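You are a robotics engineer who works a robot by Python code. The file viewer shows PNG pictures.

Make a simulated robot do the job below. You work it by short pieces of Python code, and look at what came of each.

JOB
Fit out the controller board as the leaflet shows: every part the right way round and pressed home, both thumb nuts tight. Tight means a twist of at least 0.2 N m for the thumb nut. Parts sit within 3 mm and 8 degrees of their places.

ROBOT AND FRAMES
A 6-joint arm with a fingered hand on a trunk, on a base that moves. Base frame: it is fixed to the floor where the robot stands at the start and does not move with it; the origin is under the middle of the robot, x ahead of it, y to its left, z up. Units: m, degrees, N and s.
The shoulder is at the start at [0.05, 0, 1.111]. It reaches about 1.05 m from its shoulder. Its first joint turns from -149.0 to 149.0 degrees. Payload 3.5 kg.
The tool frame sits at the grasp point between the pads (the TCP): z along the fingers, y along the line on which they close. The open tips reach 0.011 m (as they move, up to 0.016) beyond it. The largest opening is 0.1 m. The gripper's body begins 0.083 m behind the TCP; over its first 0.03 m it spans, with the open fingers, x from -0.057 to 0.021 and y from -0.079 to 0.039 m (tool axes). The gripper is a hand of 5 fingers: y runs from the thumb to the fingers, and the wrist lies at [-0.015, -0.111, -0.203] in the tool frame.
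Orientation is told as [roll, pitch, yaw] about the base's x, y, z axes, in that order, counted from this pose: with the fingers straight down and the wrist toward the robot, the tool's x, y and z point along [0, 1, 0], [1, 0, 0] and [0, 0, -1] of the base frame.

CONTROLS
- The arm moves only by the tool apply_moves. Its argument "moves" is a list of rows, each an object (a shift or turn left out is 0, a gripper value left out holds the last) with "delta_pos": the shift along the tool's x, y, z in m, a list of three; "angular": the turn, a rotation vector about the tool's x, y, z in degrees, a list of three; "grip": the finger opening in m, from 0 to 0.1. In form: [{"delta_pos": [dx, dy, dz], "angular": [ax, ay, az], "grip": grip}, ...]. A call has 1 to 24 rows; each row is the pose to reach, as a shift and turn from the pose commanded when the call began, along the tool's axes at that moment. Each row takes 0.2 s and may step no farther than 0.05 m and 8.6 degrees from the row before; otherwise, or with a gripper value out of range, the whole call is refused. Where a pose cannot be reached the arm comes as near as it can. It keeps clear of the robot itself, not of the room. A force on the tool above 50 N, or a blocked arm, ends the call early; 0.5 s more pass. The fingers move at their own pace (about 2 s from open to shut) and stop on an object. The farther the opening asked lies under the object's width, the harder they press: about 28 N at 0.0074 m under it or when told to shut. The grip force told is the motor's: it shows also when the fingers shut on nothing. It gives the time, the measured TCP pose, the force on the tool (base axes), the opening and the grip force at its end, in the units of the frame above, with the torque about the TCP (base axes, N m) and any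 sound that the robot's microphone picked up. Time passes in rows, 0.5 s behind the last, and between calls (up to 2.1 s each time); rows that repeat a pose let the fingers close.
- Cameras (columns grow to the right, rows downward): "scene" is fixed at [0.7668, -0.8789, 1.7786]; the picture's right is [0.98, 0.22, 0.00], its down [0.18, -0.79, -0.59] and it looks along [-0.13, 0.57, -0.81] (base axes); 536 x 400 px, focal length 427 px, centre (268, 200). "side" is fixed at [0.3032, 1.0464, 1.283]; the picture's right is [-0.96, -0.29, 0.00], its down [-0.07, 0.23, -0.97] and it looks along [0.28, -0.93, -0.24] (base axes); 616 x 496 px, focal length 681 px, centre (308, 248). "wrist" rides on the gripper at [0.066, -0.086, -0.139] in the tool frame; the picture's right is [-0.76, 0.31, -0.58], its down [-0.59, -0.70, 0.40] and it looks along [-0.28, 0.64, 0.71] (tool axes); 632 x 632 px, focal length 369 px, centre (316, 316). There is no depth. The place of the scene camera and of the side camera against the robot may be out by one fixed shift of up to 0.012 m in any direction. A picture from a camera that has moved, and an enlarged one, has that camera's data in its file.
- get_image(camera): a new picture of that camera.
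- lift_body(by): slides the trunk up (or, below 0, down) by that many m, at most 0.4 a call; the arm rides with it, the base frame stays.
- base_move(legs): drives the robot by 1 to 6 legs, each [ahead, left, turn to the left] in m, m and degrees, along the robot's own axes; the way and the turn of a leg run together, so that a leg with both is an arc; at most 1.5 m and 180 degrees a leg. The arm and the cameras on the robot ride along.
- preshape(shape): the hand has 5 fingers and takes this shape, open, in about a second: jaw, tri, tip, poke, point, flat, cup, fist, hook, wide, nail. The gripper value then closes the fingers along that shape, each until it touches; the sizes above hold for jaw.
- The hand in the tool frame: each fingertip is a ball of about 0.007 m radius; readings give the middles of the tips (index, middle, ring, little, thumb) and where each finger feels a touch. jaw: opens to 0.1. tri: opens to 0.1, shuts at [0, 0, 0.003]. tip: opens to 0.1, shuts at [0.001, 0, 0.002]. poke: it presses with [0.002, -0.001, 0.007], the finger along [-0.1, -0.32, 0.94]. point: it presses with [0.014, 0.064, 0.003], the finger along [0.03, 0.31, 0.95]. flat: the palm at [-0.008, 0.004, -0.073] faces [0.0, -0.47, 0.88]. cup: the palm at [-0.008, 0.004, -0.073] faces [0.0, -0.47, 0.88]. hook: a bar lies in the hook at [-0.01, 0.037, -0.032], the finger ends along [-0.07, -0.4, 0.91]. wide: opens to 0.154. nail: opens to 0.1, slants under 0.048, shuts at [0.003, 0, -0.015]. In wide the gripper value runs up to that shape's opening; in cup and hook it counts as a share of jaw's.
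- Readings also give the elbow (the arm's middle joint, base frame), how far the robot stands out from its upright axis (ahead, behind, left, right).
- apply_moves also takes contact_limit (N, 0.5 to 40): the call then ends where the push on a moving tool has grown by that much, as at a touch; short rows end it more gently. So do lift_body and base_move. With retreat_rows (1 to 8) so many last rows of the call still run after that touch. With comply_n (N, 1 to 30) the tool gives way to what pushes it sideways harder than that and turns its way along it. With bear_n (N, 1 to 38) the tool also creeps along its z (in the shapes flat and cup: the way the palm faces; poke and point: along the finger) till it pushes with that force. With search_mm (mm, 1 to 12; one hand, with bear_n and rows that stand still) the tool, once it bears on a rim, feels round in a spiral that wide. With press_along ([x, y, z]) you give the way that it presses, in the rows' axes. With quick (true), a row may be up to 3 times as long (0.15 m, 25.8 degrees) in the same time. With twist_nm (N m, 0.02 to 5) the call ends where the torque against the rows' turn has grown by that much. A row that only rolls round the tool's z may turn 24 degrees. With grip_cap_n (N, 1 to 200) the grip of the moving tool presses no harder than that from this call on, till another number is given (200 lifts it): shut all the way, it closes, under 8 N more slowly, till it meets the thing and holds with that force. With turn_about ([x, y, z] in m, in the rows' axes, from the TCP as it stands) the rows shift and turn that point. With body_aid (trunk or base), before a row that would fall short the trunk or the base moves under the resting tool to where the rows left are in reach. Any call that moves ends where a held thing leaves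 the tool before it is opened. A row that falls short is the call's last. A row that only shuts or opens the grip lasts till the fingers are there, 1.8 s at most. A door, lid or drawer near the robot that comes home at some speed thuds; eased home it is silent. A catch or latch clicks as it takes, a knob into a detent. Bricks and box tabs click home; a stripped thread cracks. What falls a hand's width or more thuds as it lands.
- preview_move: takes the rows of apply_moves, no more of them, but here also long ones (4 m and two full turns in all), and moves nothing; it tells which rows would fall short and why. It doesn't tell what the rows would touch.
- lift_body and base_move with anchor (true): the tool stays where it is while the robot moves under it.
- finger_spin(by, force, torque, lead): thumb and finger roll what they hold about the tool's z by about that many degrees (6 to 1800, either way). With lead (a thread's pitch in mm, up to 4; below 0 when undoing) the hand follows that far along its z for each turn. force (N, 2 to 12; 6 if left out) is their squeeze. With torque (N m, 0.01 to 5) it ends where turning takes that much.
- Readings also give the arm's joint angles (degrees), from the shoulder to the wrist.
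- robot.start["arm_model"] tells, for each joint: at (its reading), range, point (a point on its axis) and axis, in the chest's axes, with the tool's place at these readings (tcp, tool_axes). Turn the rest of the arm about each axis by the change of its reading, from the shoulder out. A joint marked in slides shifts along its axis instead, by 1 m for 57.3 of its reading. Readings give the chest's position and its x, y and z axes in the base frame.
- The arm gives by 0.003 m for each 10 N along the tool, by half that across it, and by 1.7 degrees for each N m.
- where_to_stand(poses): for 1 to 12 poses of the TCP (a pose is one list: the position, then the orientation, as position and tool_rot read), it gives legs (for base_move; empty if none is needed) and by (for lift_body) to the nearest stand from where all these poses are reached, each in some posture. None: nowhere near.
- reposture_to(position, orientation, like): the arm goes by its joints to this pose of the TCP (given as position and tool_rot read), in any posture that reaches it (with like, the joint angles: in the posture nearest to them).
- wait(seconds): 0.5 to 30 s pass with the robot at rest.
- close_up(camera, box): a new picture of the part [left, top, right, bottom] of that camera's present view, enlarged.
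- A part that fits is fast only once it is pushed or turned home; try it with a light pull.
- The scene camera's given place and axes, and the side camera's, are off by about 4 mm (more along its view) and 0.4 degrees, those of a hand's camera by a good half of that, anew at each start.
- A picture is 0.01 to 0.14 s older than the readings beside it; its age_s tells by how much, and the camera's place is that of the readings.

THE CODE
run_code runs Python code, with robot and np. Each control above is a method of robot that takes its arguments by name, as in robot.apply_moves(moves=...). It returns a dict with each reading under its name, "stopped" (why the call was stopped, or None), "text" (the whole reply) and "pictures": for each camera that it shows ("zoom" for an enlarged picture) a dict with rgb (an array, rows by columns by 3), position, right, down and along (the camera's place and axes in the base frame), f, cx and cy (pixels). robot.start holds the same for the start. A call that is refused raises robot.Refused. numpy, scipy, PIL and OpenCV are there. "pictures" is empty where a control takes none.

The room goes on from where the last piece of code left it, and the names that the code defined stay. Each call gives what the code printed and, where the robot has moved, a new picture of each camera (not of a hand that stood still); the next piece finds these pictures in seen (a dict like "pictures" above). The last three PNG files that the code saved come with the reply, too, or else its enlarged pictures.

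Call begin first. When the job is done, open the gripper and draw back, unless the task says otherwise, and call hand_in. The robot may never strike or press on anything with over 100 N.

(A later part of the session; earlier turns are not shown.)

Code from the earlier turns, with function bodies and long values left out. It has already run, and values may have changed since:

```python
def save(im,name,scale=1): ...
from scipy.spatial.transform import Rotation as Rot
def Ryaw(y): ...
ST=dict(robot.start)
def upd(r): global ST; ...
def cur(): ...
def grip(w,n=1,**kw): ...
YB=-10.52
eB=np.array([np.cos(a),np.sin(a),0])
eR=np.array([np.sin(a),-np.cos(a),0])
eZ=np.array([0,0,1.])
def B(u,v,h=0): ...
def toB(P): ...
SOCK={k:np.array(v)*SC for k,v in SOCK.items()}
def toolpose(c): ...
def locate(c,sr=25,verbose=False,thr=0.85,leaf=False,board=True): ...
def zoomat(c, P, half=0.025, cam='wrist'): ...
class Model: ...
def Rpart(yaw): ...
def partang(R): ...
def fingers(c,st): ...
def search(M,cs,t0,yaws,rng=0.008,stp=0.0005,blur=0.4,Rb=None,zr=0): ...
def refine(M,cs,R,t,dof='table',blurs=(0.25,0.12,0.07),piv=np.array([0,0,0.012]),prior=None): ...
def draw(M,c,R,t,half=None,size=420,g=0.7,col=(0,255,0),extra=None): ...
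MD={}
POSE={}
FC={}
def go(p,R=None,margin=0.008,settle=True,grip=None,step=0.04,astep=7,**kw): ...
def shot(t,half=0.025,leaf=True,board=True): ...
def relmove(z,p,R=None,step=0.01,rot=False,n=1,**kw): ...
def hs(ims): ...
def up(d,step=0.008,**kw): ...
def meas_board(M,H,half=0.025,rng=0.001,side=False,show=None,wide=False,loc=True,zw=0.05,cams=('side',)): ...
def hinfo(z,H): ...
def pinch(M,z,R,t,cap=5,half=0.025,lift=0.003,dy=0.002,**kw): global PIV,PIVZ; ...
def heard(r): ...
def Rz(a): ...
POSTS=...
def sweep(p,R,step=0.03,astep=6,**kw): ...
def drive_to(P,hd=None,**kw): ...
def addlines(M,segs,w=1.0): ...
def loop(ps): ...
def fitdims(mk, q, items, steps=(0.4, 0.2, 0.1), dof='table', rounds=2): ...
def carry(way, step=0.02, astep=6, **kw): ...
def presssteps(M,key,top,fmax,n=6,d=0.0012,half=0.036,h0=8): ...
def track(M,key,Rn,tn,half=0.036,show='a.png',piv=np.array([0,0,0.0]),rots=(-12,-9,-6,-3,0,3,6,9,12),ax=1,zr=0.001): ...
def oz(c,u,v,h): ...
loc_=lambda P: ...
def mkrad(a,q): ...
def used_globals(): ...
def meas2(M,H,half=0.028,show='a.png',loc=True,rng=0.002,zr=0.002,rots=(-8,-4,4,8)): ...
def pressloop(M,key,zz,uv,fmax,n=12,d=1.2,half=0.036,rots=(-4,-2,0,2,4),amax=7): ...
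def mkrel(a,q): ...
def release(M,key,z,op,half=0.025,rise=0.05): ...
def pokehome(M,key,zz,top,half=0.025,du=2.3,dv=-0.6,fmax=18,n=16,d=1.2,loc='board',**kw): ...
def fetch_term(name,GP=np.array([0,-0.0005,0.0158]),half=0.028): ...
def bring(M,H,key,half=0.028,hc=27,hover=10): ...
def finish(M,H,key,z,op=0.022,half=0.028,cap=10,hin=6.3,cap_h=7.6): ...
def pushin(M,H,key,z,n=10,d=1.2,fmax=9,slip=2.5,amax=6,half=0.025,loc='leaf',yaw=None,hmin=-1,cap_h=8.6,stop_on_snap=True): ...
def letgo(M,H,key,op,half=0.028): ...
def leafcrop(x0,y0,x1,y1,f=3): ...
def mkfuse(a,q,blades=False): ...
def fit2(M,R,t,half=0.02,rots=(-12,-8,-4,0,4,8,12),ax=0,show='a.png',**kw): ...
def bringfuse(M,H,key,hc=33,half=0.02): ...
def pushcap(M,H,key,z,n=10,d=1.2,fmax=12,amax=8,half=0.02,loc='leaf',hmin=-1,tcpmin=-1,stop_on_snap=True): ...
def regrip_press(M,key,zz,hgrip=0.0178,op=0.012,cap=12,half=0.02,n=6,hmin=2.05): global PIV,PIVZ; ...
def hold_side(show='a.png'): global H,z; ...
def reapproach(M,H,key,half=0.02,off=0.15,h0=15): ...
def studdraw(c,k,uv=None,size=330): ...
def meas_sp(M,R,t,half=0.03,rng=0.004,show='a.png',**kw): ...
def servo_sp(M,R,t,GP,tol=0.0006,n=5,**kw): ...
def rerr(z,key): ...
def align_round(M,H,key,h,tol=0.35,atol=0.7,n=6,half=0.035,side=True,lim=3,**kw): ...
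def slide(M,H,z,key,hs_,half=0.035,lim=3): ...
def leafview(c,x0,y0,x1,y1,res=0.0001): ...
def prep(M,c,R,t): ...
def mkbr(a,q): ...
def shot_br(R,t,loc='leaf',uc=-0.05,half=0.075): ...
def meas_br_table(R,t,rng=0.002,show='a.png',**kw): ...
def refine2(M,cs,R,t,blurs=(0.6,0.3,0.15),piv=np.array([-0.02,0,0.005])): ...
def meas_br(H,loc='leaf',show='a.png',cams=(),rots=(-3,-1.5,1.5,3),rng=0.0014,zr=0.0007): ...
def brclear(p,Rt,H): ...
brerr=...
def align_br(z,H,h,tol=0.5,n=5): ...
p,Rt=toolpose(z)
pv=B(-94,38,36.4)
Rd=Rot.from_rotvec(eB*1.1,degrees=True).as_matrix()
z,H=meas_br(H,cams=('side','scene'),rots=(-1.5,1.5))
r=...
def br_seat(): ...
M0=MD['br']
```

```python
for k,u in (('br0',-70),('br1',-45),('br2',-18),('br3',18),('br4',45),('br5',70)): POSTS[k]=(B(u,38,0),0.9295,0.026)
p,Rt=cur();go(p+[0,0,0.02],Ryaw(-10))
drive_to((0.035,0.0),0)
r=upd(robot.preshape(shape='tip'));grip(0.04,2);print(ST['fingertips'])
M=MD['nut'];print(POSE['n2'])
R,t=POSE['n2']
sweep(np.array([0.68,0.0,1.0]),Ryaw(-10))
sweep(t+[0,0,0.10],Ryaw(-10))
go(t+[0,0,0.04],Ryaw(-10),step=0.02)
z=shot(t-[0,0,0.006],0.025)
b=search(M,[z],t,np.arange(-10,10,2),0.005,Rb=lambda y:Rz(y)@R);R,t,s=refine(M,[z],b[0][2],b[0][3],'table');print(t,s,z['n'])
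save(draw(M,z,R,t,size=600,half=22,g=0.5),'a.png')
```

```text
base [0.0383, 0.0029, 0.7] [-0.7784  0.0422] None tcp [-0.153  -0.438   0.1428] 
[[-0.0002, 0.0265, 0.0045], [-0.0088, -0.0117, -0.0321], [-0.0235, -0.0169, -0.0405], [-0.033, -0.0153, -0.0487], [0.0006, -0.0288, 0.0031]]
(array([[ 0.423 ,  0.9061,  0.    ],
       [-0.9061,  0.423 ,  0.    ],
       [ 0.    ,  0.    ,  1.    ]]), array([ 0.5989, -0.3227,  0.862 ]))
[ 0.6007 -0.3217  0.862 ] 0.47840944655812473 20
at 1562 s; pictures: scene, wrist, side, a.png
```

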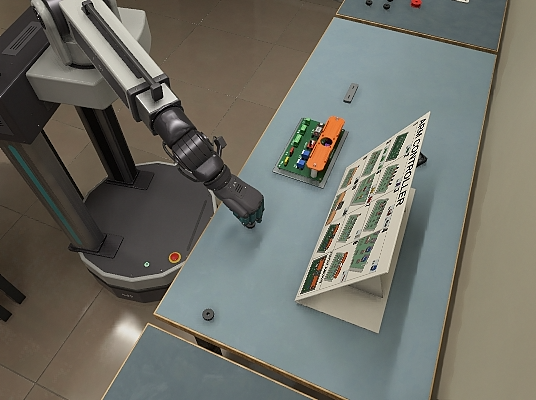

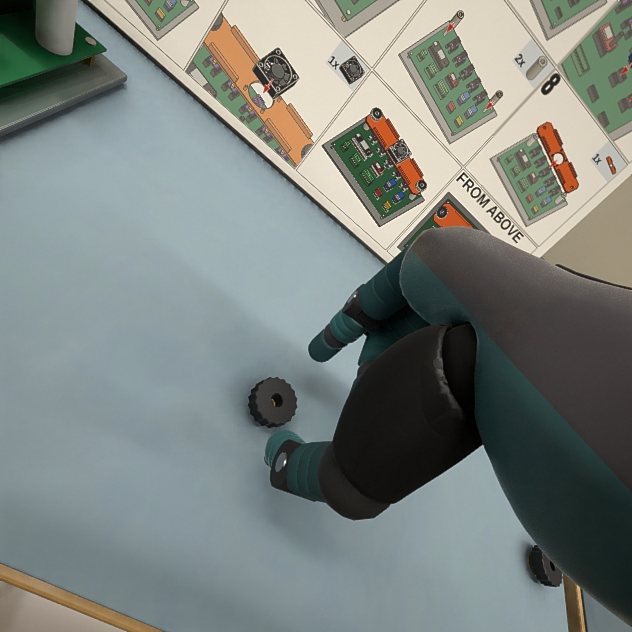

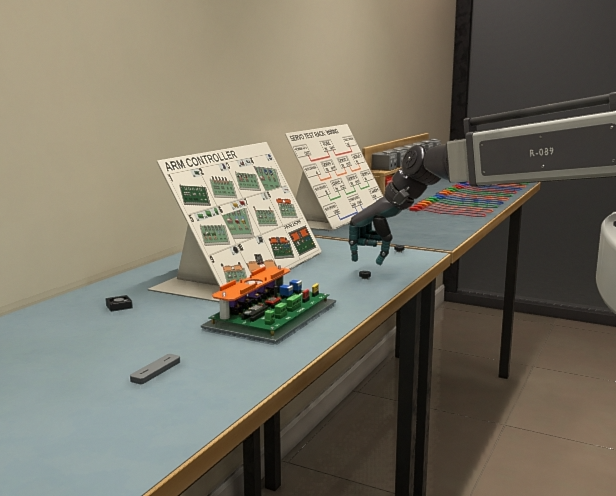

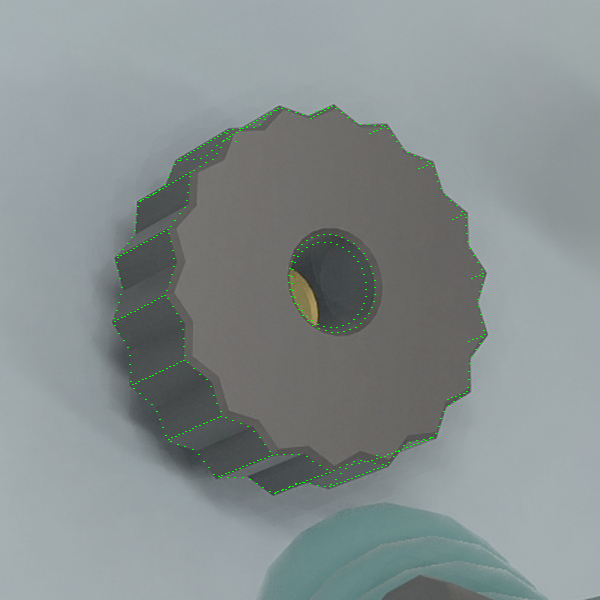

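```python
def meas_nut(R,t,rng=0.002,**kw):
    z=shot(t-[0,0,0.006],0.025,**kw)
    b=search(M,[z],t,np.arange(-4,5,2),rng,Rb=lambda y:Rz(y)@R);R,t,s=refine(M,[z],b[0][2],b[0][3],'table');z['score']=s
    save(draw(M,z,R,t,size=500,half=25,g=0.5),'a.png');return z,R,t
def servo_nut(z,R,t,h,tol,n=5,**kw):
    for i in range(n):
        p,Rt=toolpose(z);e=t+Rt@[-0.0007,-0.0005,0]+[0,0,h]-p
        if abs(e).max()<tol or i==n-1: break
        r=relmove(z,p+e,contact_limit=3,step=0.004);z,R,t=meas_nut(R,t,**kw)
        if r['stopped']: break
    p,Rt=toolpose(z);print('nut in tool',(Rt.T@(t-p)*1000).round(2),t,round(z['score'],2),z['n'],ST.get('touch'));return z,R,t
z,R,t=servo_nut(z,R,t,0.021,0.0012)
z,R,t=servo_nut(z,R,t,0.0126,0.0007)
q=zoomat(FC['side'],t+[0,0,0.01],0.035,'side');q['caps']=z['caps']
save(draw(M,q,R,t,size=500,half=32,g=0.6),'b.png')
```

```text
nut in tool [-0.08  0.44 21.11] [ 0.6007 -0.3217  0.862 ] 0.46 20 None
nut in tool [ 1.21 -0.11 12.04] [ 0.6008 -0.3217  0.862 ] 0.46 19 None
at 1566 s; pictures: scene, wrist, side, a.png, b.png
```

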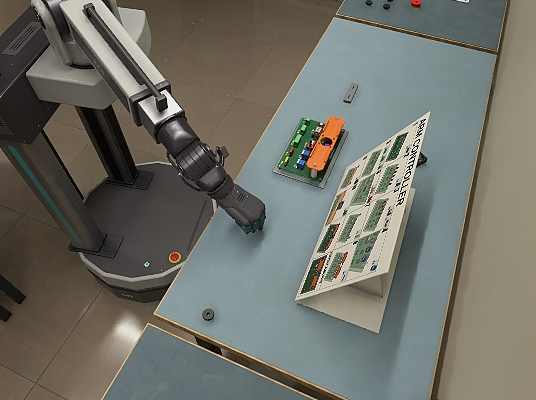

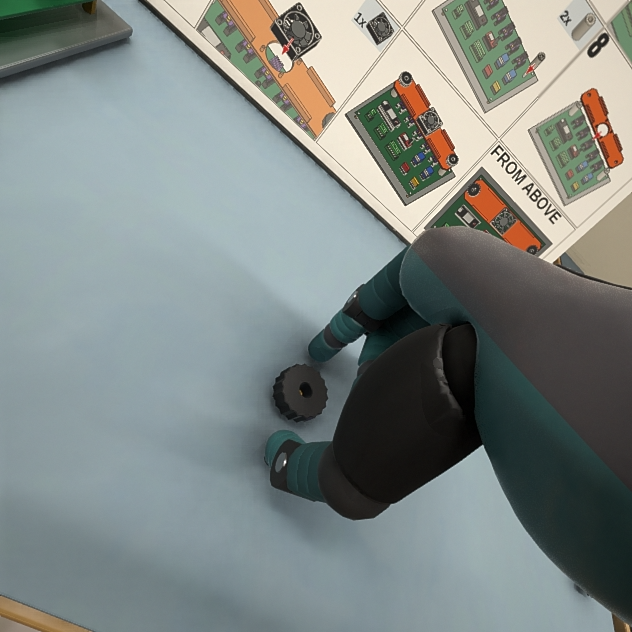

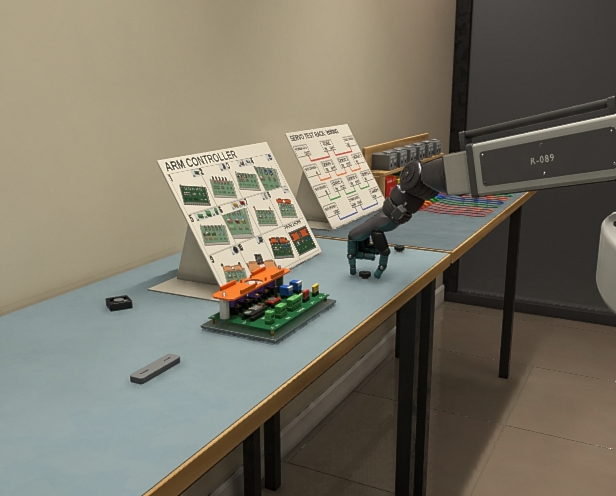

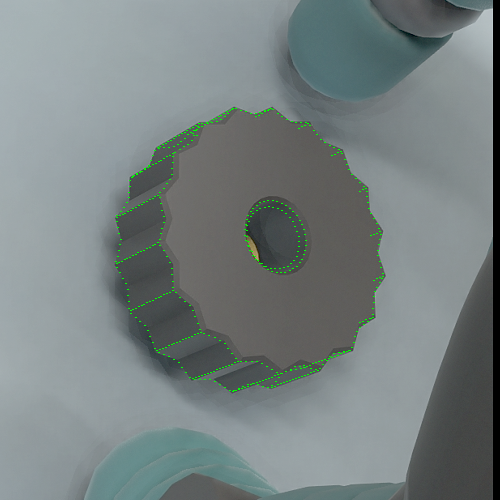

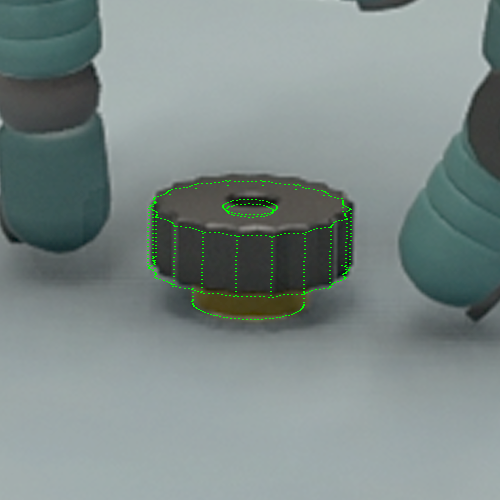

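```python
def mknut2(a,q):
    ro,ri,z0,z1,ch,rh,rcol=q
    Mn=Model([],[(0,0,rcol,0.3,z0)],[],step=0.4,rings=[(0,0,rh,z1+0.02)])
    k=Mn.P[:,2]!=z0;Mn.P,Mn.T,Mn.W=Mn.P[k],Mn.T[k],Mn.W[k]
    def star(d,zz): return [(((ro if i%2==0 else ri)-d)*np.cos(i*np.pi/18+PH),((ro if i%2==0 else ri)-d)*np.sin(i*np.pi/18+PH),zz) for i in range(36)]
    addlines(Mn,loop(star(0,z0)));addlines(Mn,loop(star(0,z1-ch)),0.8);addlines(Mn,loop(star(ch,z1+0.02)),0.8)
    addlines(Mn,[(a_,b_) for a_,b_ in zip(star(0,z0)[::2],star(0,z1-ch)[::2])],0.6)
    vis0=Mn.visible;occ=Model([],[(0,0,ri-0.15,z0+0.02,z1-ch)],[])
    def vis(cam):
        P,T,W=vis0(cam);P=P*1000;D=cam-P;D/=np.linalg.norm(D,axis=1)[:,None];O=P+D*0.12;r=ri-0.1
        o=O[:,:2];A=(D[:,:2]**2).sum(1);Bq=(o*D[:,:2]).sum(1);C=(o**2).sum(1)-r*r;ds=Bq**2-A*C;qq=np.sqrt(ds.clip(0))
        ta=(z0+.02-O[:,2])/D[:,2];tb=(z1-ch-.02-O[:,2])/D[:,2]
        v=~((ds>0)&(np.maximum((-Bq-qq)/A,np.minimum(ta,tb)).clip(0)<np.minimum((-Bq+qq)/A,np.maximum(ta,tb))))
        return P[v]/1000,T[v],W[v]
    Mn.visible=vis;return Mn
Pn=M.P[np.argmax(np.hypot(M.P[:,0],M.P[:,1]))];PH=np.arctan2(Pn[1],Pn[0])%(np.pi/9);print(np.degrees(PH))
items=[[0,z,R,t],[0,q,R,t]]
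qn=fitdims(mknut2,[12.9,11.9,5,14,0.6,4.0,7],items,steps=(0.3,0.15,0.08))
Mn2=mknut2(0,qn);print(items[0][3],items[1][3])
save(hs([draw(Mn2,it[1],it[2],it[3],size=560,half=20,g=0.5) for it in items]),'a.png')
```

```text
0.0
[12.9  12.2   5.45 14.    0.45  3.7   6.7 ] 0.584
[12.9  12.13  5.45 14.    0.45  3.78  6.62] 0.568
[12.94 12.09  5.49 14.    0.41  3.74  6.58] 0.548
[ 0.6005 -0.3214  0.862 ] [ 0.6005 -0.3212  0.862 ]
at 1566 s; pictures: a.png
```

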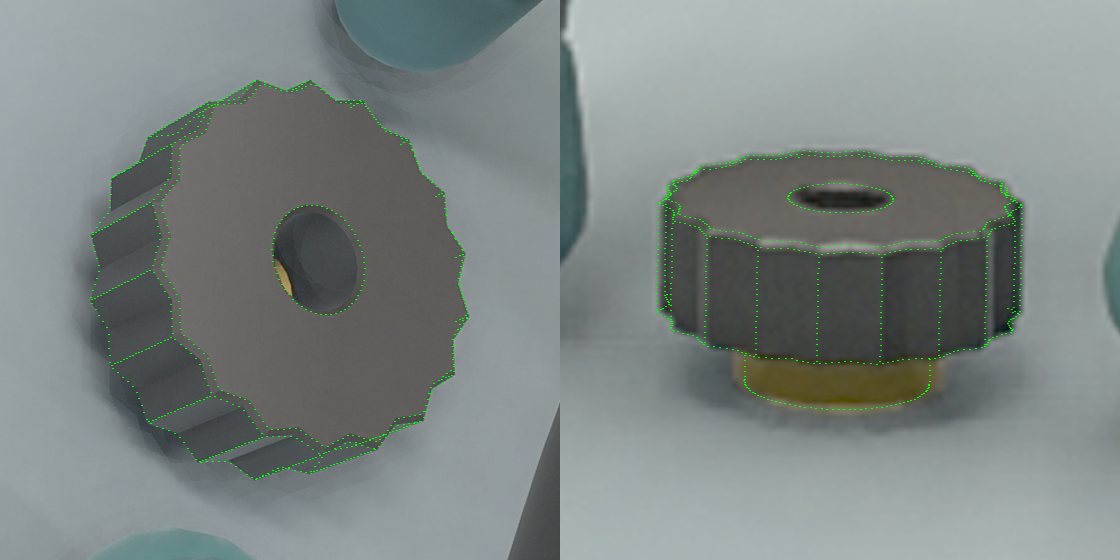

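```python
qn=[12.94,12.09,5.45,14.0,0.42,3.74,7.45];M=MD['nut']=mknut2(0,qn);R,t=items[0][2],items[0][3]
z,H=pinch(M,z,R,t,cap=4,dy=0.001,half=0.025)
z,H=meas2(M,H,half=0.025,loc='leaf');hinfo(z,H);print(ST['fingertips'])
```

```text
hold [ 1.63  0.04 12.03] ang [-0.1   0.64 30.8 ] score 0.558 w 0.0242 gf 4.1 touch [[0.0011, 0.012, 0.0033], [-0.0014, -0.0129, 0.0029]]
hold [ 1.56  0.02 11.99] ang [-0.33  0.85 30.79] score 0.54 w 0.0242 gf 4.1 touch [[0.0011, 0.012, 0.0033], [-0.0014, -0.0129, 0.0029]]
[[0.0014, 0.0174, 0.0029], [-0.0088, -0.0151, -0.0434], [-0.0232, -0.0187, -0.0502], [-0.0324, -0.0167, -0.0577], [0.0004, -0.0179, 0.0027]]
at 1568 s; pictures: scene, wrist, side, a.png
```

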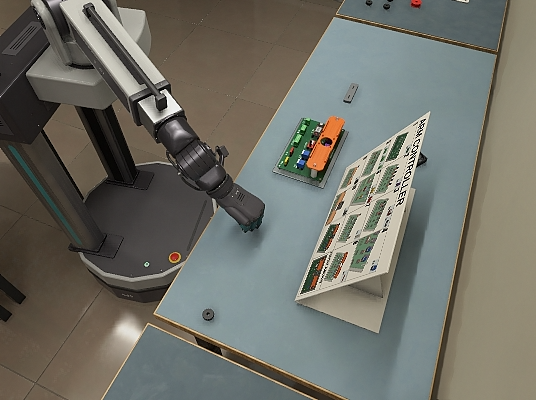

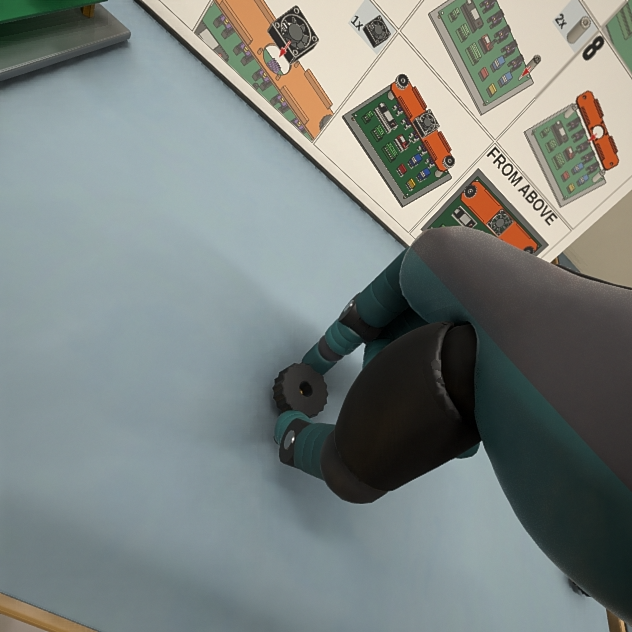

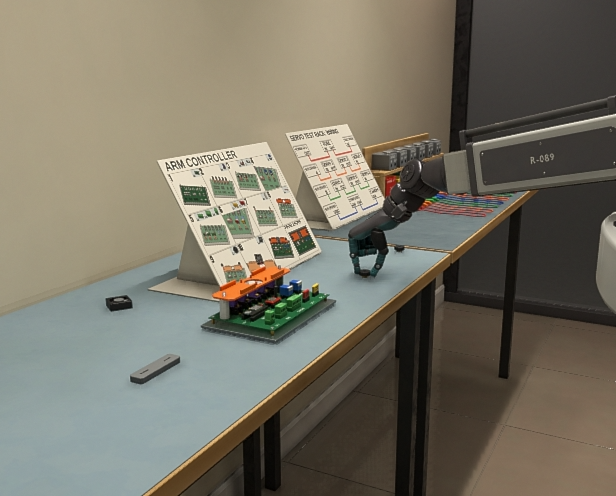

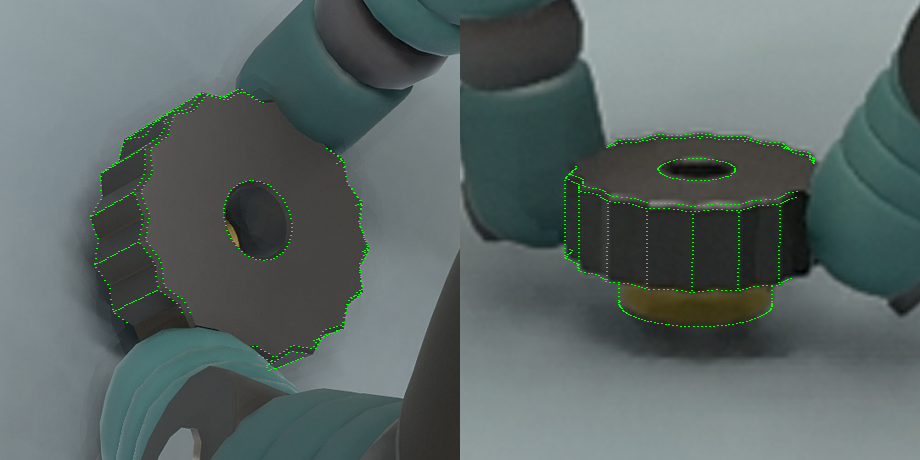

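```python
up(0.02,0.006)
POSTS.pop('S2');POSTS.pop('br5')
p,Rt=cur();pt=B(93.9,37.9,58)-Rt@H[1]
carry([([p[0]+0.02,p[1]+0.04,pt[2]],None),(pt,None)],step=0.012)
z,H=meas2(M,H,half=0.025,loc='leaf');rerr(z,'S2');hinfo(z,H)
z,H=align_round(M,H,'S2',51,tol=0.5,atol=1.2,half=0.025)
```

```text
S2 off [ 1.52 -1.09 57.68] tilt(u,v) [-0.85  0.41] score 0.573 n 21 F [-0.01, -0.06, -0.25] w 0.0251 gf 3.9
hold [ 1.56  0.16 11.92] ang [-0.39  0.86 29.51] score 0.573 w 0.0251 gf 3.9 touch [[0.0008, 0.0121, 0.0035], [-0.0014, -0.0122, 0.0022]]
S2 off [ 1.49 -1.11 57.69] tilt(u,v) [-0.79  0.45] score 0.57 n 21 F [-0.01, -0.06, -0.25] w 0.0251 gf 3.9
S2 off [-0.46 -0.07 51.67] tilt(u,v) [-0.94  0.3 ] score 0.558 n 18 F [0.0, 0.1, 0.6] w 0.0251 gf 3.9
at 1576 s; pictures: scene, wrist, side, a.png
```

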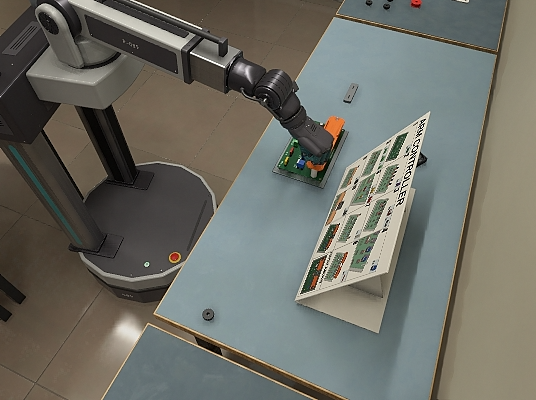

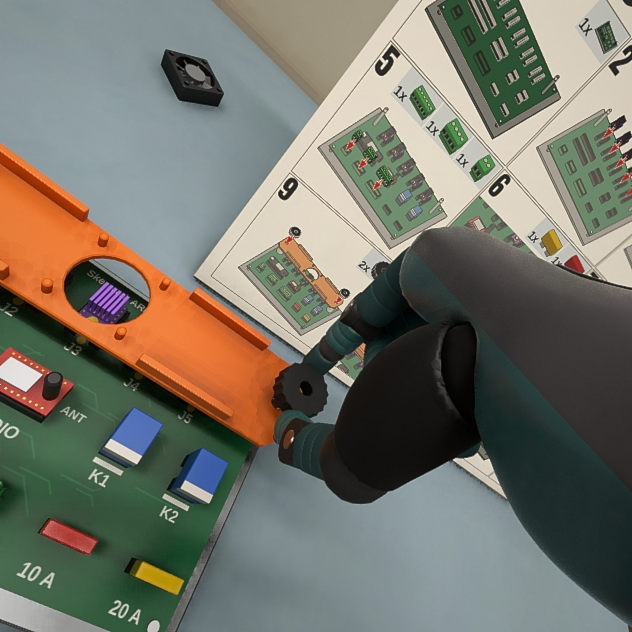

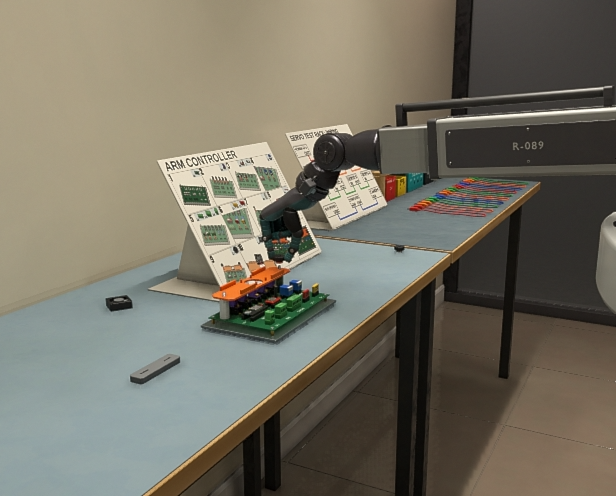

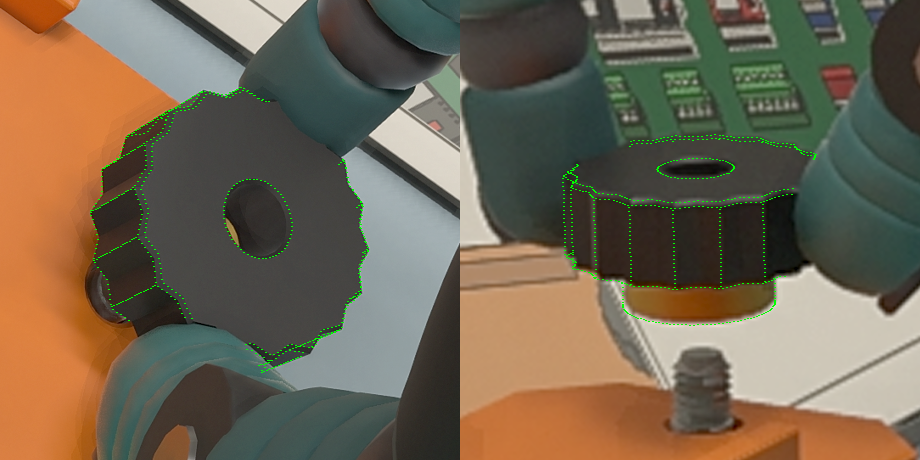

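```python
z,H=align_round(M,H,'S2',48.5,tol=0.4,atol=1.2,half=0.025,n=5)
p,Rt=toolpose(z);b,tl=rerr(z,'S2')
if abs(b[:2]).max()<0.8:
    r=relmove(z,p-(eR*b[0]*.7+eB*b[1]*.7)/1000-eZ*(b[2]-43.5)/1000,step=0.0008,contact_limit=2.5,n=2);print(heard(r))
    z,H=meas_board(M,H,half=0.025,side=True,loc='leaf',zw=0.003,wide=True,show='a.png');b,tl=rerr(z,'S2');hinfo(z,H)
```

```text
S2 off [-0.46 -0.07 51.67] tilt(u,v) [-0.92  0.35] score 0.56 n 18 F [0.0, 0.1, 0.6] w 0.0251 gf 3.9
S2 off [-0.03  0.02 47.93] tilt(u,v) [-0.96  0.51] score 0.558 n 18 F [0.3, 0.8, 0.0] w 0.0251 gf 4.2
S2 off [-0.03  0.02 47.93] tilt(u,v) [-0.96  0.51] score 0.558 n 18 F [0.3, 0.8, 0.0] w 0.0251 gf 4.2

S2 off [ 0.15  0.15 43.07] tilt(u,v) [-0.3  0.1] score 0.557 n 19 F [0.07, 1.14, -0.44] w 0.025 gf 4.4
hold [ 2.24 -0.13 11.99] ang [-0.17  0.27 29.73] score 0.557 w 0.025 gf 4.4 touch [[0.0008, 0.0116, 0.0036], [0.0006, -0.0125, 0.0029]]
at 1578 s; pictures: scene, wrist, side, a.png
```

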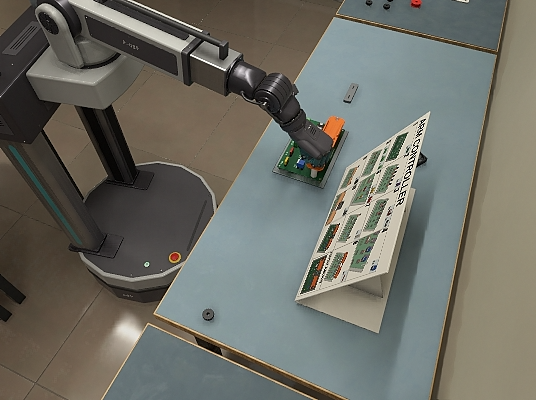

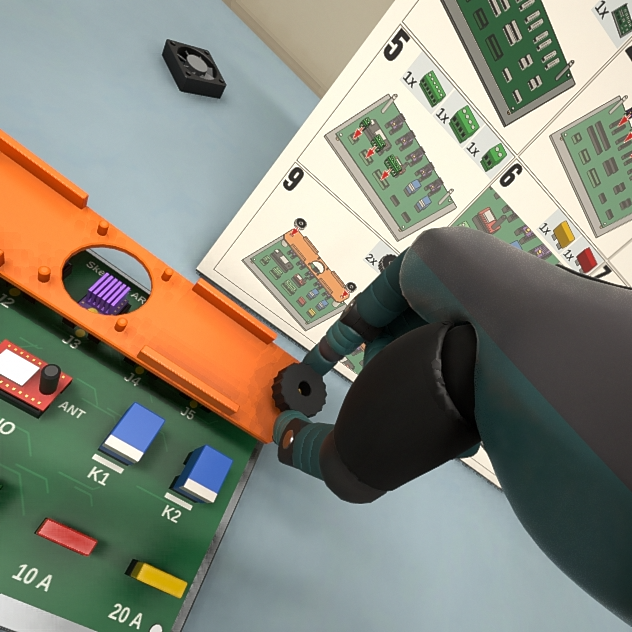

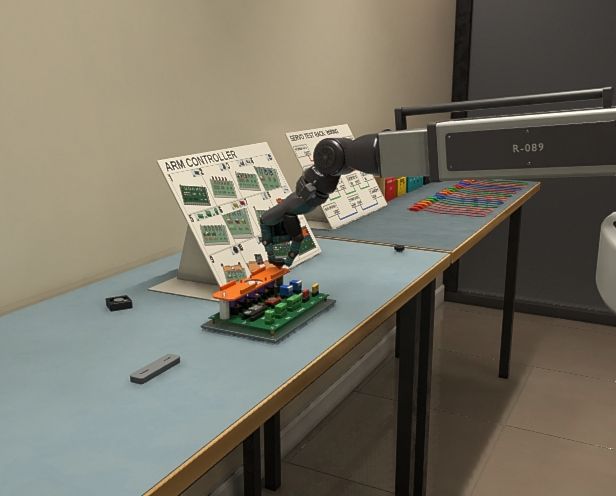

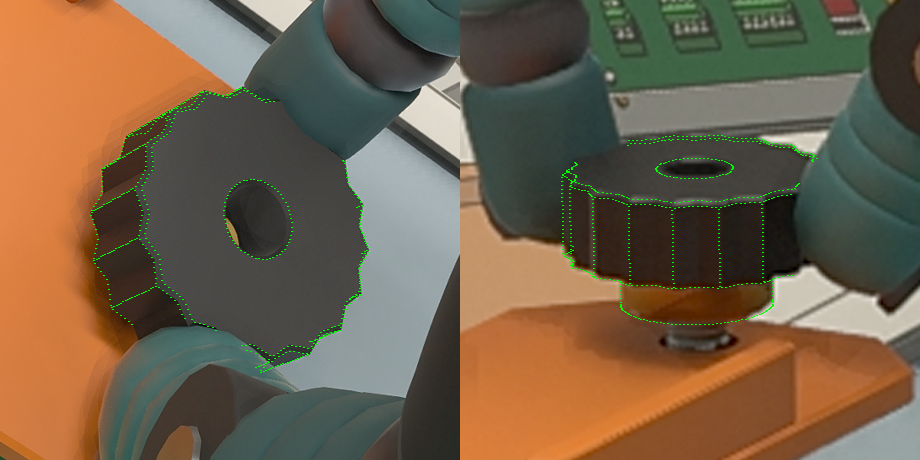

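```python
p,Rt=toolpose(z)
r=relmove(z,p+Rt@[0.0005,0,0]-eZ*0.003,step=0.0006,contact_limit=2.5,n=2);print(heard(r),r.get('mean force'),r['wrist_force'])
z,H=meas_board(M,H,half=0.025,side=True,loc='leaf',zw=0.003,wide=True,show='a.png');b,tl=rerr(z,'S2');hinfo(z,H)
```

```text
STOP stopped in row 6: the force on the tool changed by as much as was asked; the commanded pose now lies on the row's line, as far along as the tool got
 None [-0.6, -0.4, 0.6]
S2 off [ 0.07  0.13 43.15] tilt(u,v) [-0.2   0.04] score 0.553 n 19 F [-0.6, -0.4, 0.6] w 0.0249 gf 3.7
hold [ 1.6   0.49 11.53] ang [-0.13  0.16 29.76] score 0.553 w 0.0249 gf 3.7 touch [[0.0011, 0.014, 0.0026], [-0.0003, -0.0116, 0.0031]]
at 1580 s; pictures: scene, wrist, side, a.png
```

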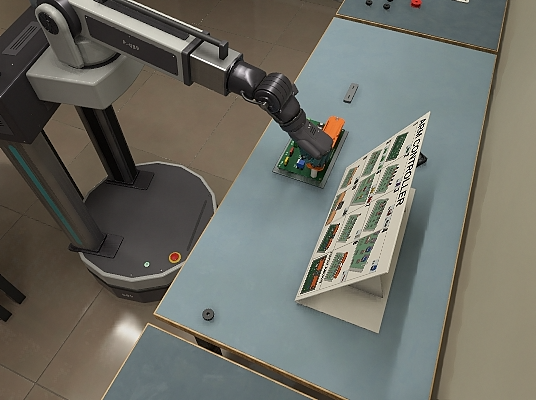

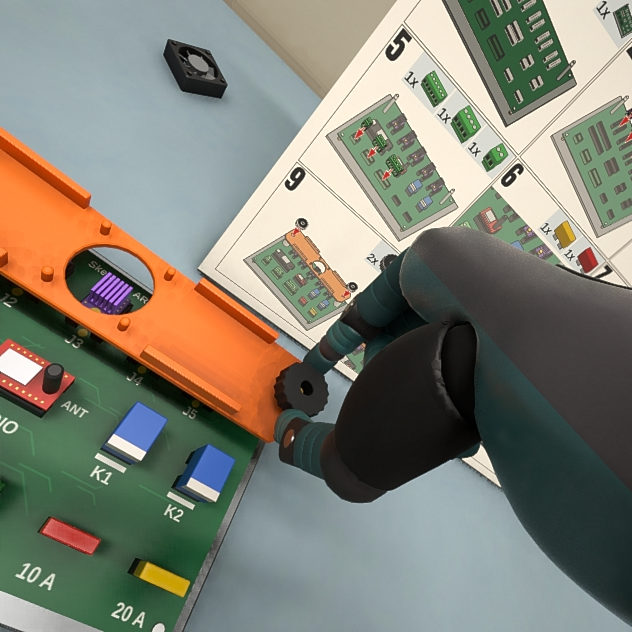

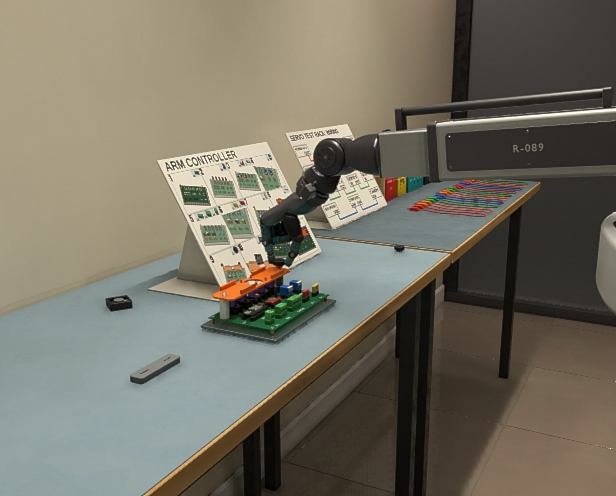

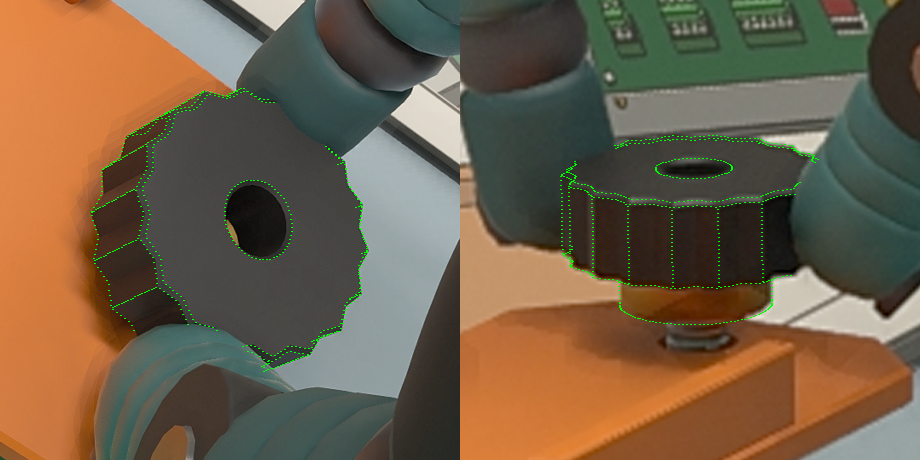

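```python
Rn,tn=z['part']
r=upd(robot.finger_spin(by=360,force=5,torque=0.08,lead=1.0));print(r['text'])
def nut_now(key,Rn,tn,show='a.png'):
    c=robot.get_image(camera='wrist')['pictures']['wrist'];c=locate(c,leaf=True,thr=0.8)
    zz=zoomat(c,tn+[0,0,0.008],0.028);zz['caps']=fingers(zz,ST);zz['n']=c.get('n',0);q=zoomat(FC['side'],tn+[0,0,0.008],0.03,'side');q['caps']=zz['caps'];cs=[zz,q]
    y0=partang(Rn)[2];b=search(M,cs,B(*SOCK[key],min(max(toB(tn)[2]-1,41),42)),y0+np.arange(-10,10,2.5),0.001,zr=0.003)
    Rn,tn,s=max([refine(M,cs,x[2],x[3],'all',piv=np.array([0,0,0.009])) for x in b[:2]],key=lambda q:q[2]);zz['part']=(Rn,tn);zz['score']=s;zz['cs']=[q]
    rerr(zz,key);p,Rt=toolpose(zz);print('   yaw',partang(Rn)[2].round(1),'nut in tool',(Rt.T@(tn-p)*1000).round(2))
    if show: save(hs([draw(M,c,Rn,tn,size=500,half=26,g=0.6) for c in cs]),show)
    return zz
z=nut_now('S2',Rn,tn)
```

```text
time_s: 1600.6
position: [0.7295, -0.1425, 0.9362]
tool_rot: [0.0, -0.1, -9.9]
wrist_force: [-0.5, -0.7, -0.6]
ft_torque: [0.03, 0.0, 0.01]
width: 0.0313
grasp_force: 0.0
shape: tip
fingertips: [[0.0071, 0.0216, 0.0042], [-0.0088, -0.0113, -0.0326], [-0.0232, -0.0173, -0.0407], [-0.0329, -0.0151, -0.0495], [-0.0073, -0.0218, 0.0028]]
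joint angles: [15.3, 83.5, 0.0, 4.2, 4.2, -46.7, -6.7]
elbow: [0.5199, -0.1131, 1.1467]
trunk travel left (down, up): [-0.696, 0.014]
robot x, y, heading: [0.0383, 0.0025, 0.7]
stands out: [0.734, 0.348, 0.31, 0.31]
chest position: [0.0348, 0.0028, 1.2]
chest axes: [[1.0, 0.0097, 0.0007], [-0.0097, 1.0, -0.0003], [-0.0007, 0.0003, 1.0]]
fingers rolled: 361.0
strokes: 10
S2 off [ 0.11  0.16 41.68] tilt(u,v) [-0.18  0.1 ] score 0.579 n 19 F [-0.5, -0.7, -0.6] w 0.0313 gf 0.0
   yaw 23.6 nut in tool [ 1.78  0.6  11.5 ]
at 1601 s; pictures: scene, wrist, side, a.png
```

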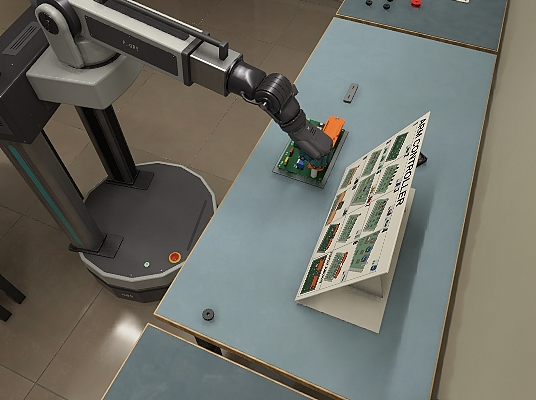

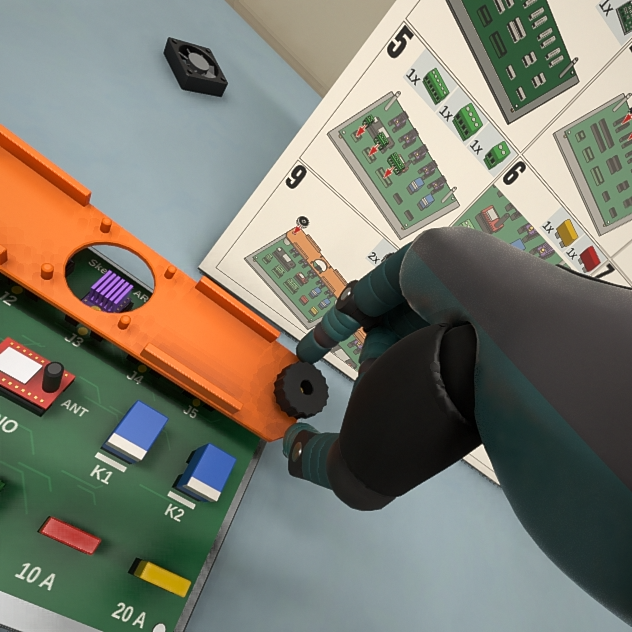

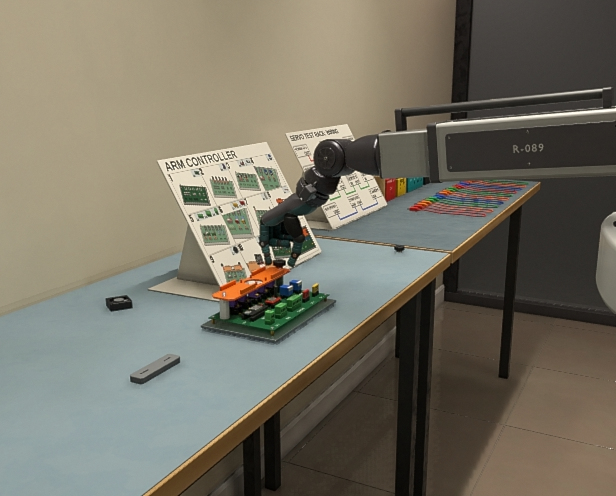

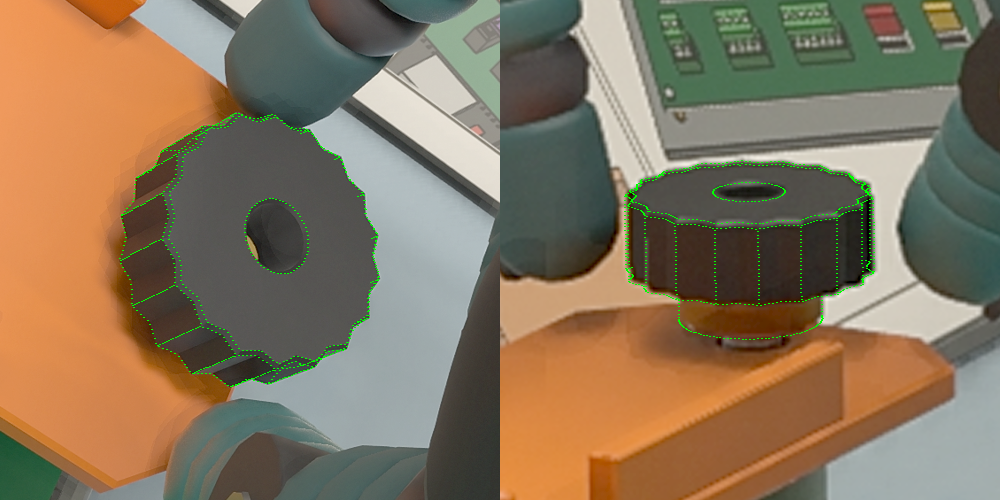

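```python
def recentre(z,key,zt=0.0127,n=3,tol=0.0006):
    for i in range(n):
        Rn,tn=z['part'];p,Rt=toolpose(z);e=B(*SOCK[key],toB(tn)[2])+Rt@[-0.0003,0,0]+[0,0,zt]-p
        if abs(e).max()<tol: break
        r=relmove(z,p+e,contact_limit=3);z=nut_now(key,Rn,tn)
    return z
z=recentre(z,'S2')
r=upd(robot.finger_spin(by=900,force=5,torque=0.08,lead=1.45));print(r['text'].split('chest axes')[1],r['stopped'],r['position'],r['tool_rot'])
Rn,tn=z['part'];z=nut_now('S2',Rn,tn)
```

```text
S2 off [ 0.13  0.2  41.64] tilt(u,v) [-0.16 -0.  ] score 0.58 n 19 F [-0.1, -0.3, 0.6] w 0.0319 gf 0.0
   yaw 23.6 nut in tool [ 0.06 -0.53 13.06]
S2 off [ 0.13  0.21 41.64] tilt(u,v) [-0.17 -0.01] score 0.568 n 19 F [-0.1, -0.5, 1.1] w 0.0319 gf 0.0
   yaw 23.6 nut in tool [ 0.56  0.28 12.46]
: [[1.0, 0.0098, 0.0007], [-0.0098, 1.0, -0.0003], [-0.0007, 0.0003, 1.0]]
fingers rolled: 728.0
strokes: 17
stopped: the twist at the wrist rose to the torque asked for the twist at the wrist rose to the torque asked for [0.7276, -0.1426, 0.9337] [-0.4, -0.2, -10.3]
S2 off [ 0.12  0.23 39.11] tilt(u,v) [-0.14 -0.07] score 0.582 n 18 F [-0.6, 0.5, 0.0] w 0.0418 gf 0.1
   yaw 18.1 nut in tool [ 3.45  0.48 12.11]
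at 1649 s; pictures: scene, wrist, side, a.png
```

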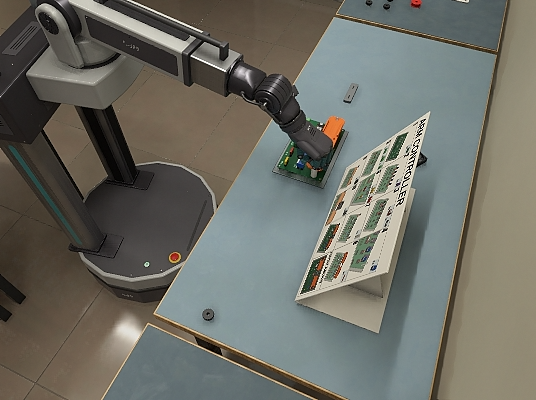

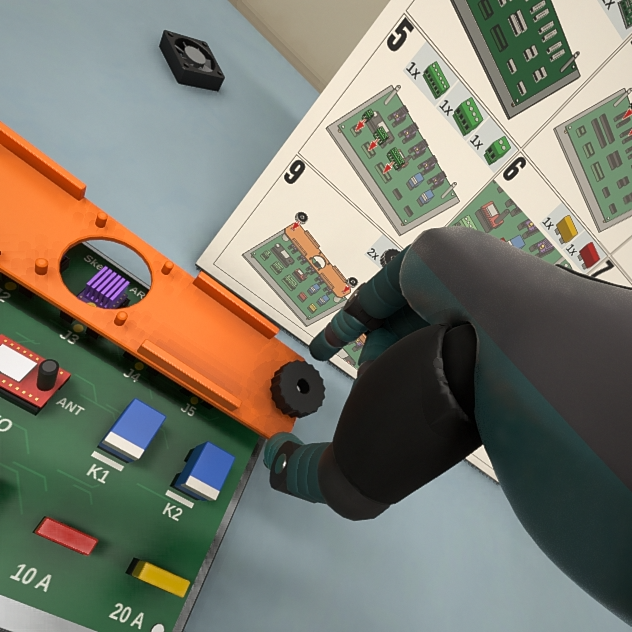

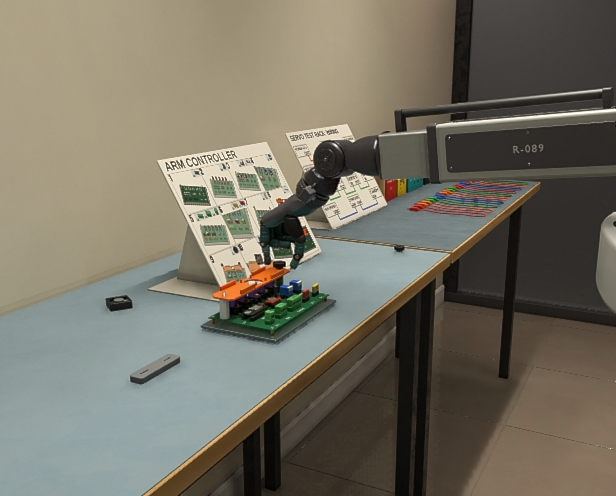

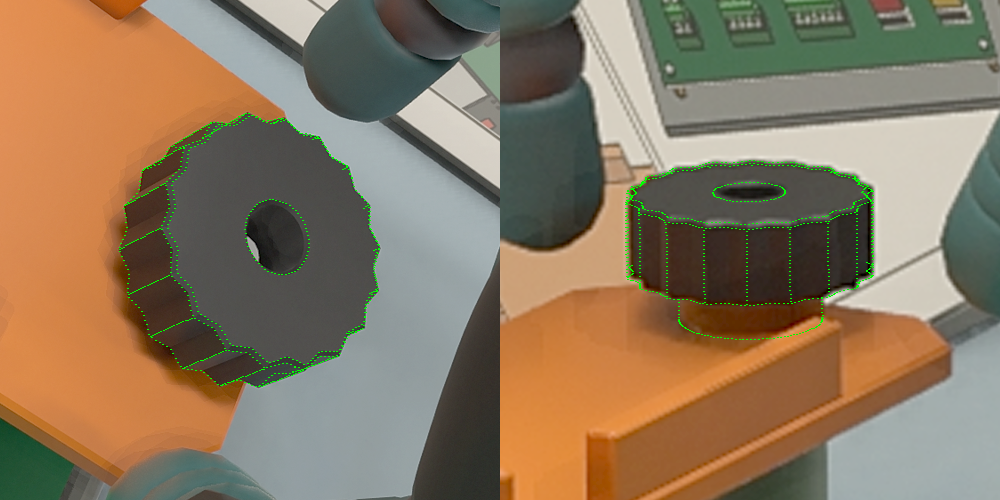

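```python
z=recentre(z,'S2')
r=upd(robot.finger_spin(by=180,force=12,torque=0.27,lead=1.45));print(r['text'].split('chest axes')[1],r['position'],r['tool_rot'])
Rn,tn=z['part'];z=nut_now('S2',Rn,tn)
c=robot.get_image(camera='wrist')['pictures']['wrist']
a1=locate(c,leaf=True,board=False,thr=0.8,verbose=True);a2=locate(c,leaf=False,board=True,thr=0.8,verbose=True)
```

```text
S2 off [ 0.14  0.21 39.11] tilt(u,v) [-0.19 -0.03] score 0.583 n 20 F [-0.4, 0.1, -0.3] w 0.0418 gf 0.0
   yaw 18.1 nut in tool [ 0.99  0.12 12.36]
S2 off [ 0.12  0.24 39.12] tilt(u,v) [-0.13 -0.13] score 0.582 n 20 F [0.2, 0.1, 0.1] w 0.0418 gf 0.1
   yaw 18.1 nut in tool [-0.41  0.33 12.58]
S2 off [ 0.13  0.22 39.12] tilt(u,v) [-0.15 -0.06] score 0.582 n 20 F [-0.3, -0.4, 0.7] w 0.0418 gf 0.1
   yaw 18.1 nut in tool [-0.    0.43 12.67]
: [[1.0, 0.0098, 0.0006], [-0.0098, 1.0, -0.0003], [-0.0006, 0.0003, 1.0]]
fingers rolled: 76.0
strokes: 2
stopped: it turns too hard, or the strokes slip, at about 0.17 N m [0.7294, -0.1434, 0.9334] [-0.4, -0.1, 9.9]
S2 off [ 0.09  0.17 39.16] tilt(u,v) [-0.34  0.07] score 0.575 n 18 F [-1.1, 0.3, -0.4] w 0.0452 gf 0.0
   yaw 25.2 nut in tool [ 2.29  0.2  12.21]
locate n 13 13 res 0.023 rot [ 0.051  -0.0346 -0.1104] mm [1.4394 0.848  0.2124]
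locate n 5 5 res 0.02 rot [ 0.0191 -0.0071 -0.1128] mm [1.4719 0.8638 0.2766]
at 1712 s; pictures: scene, wrist, side, a.png
```

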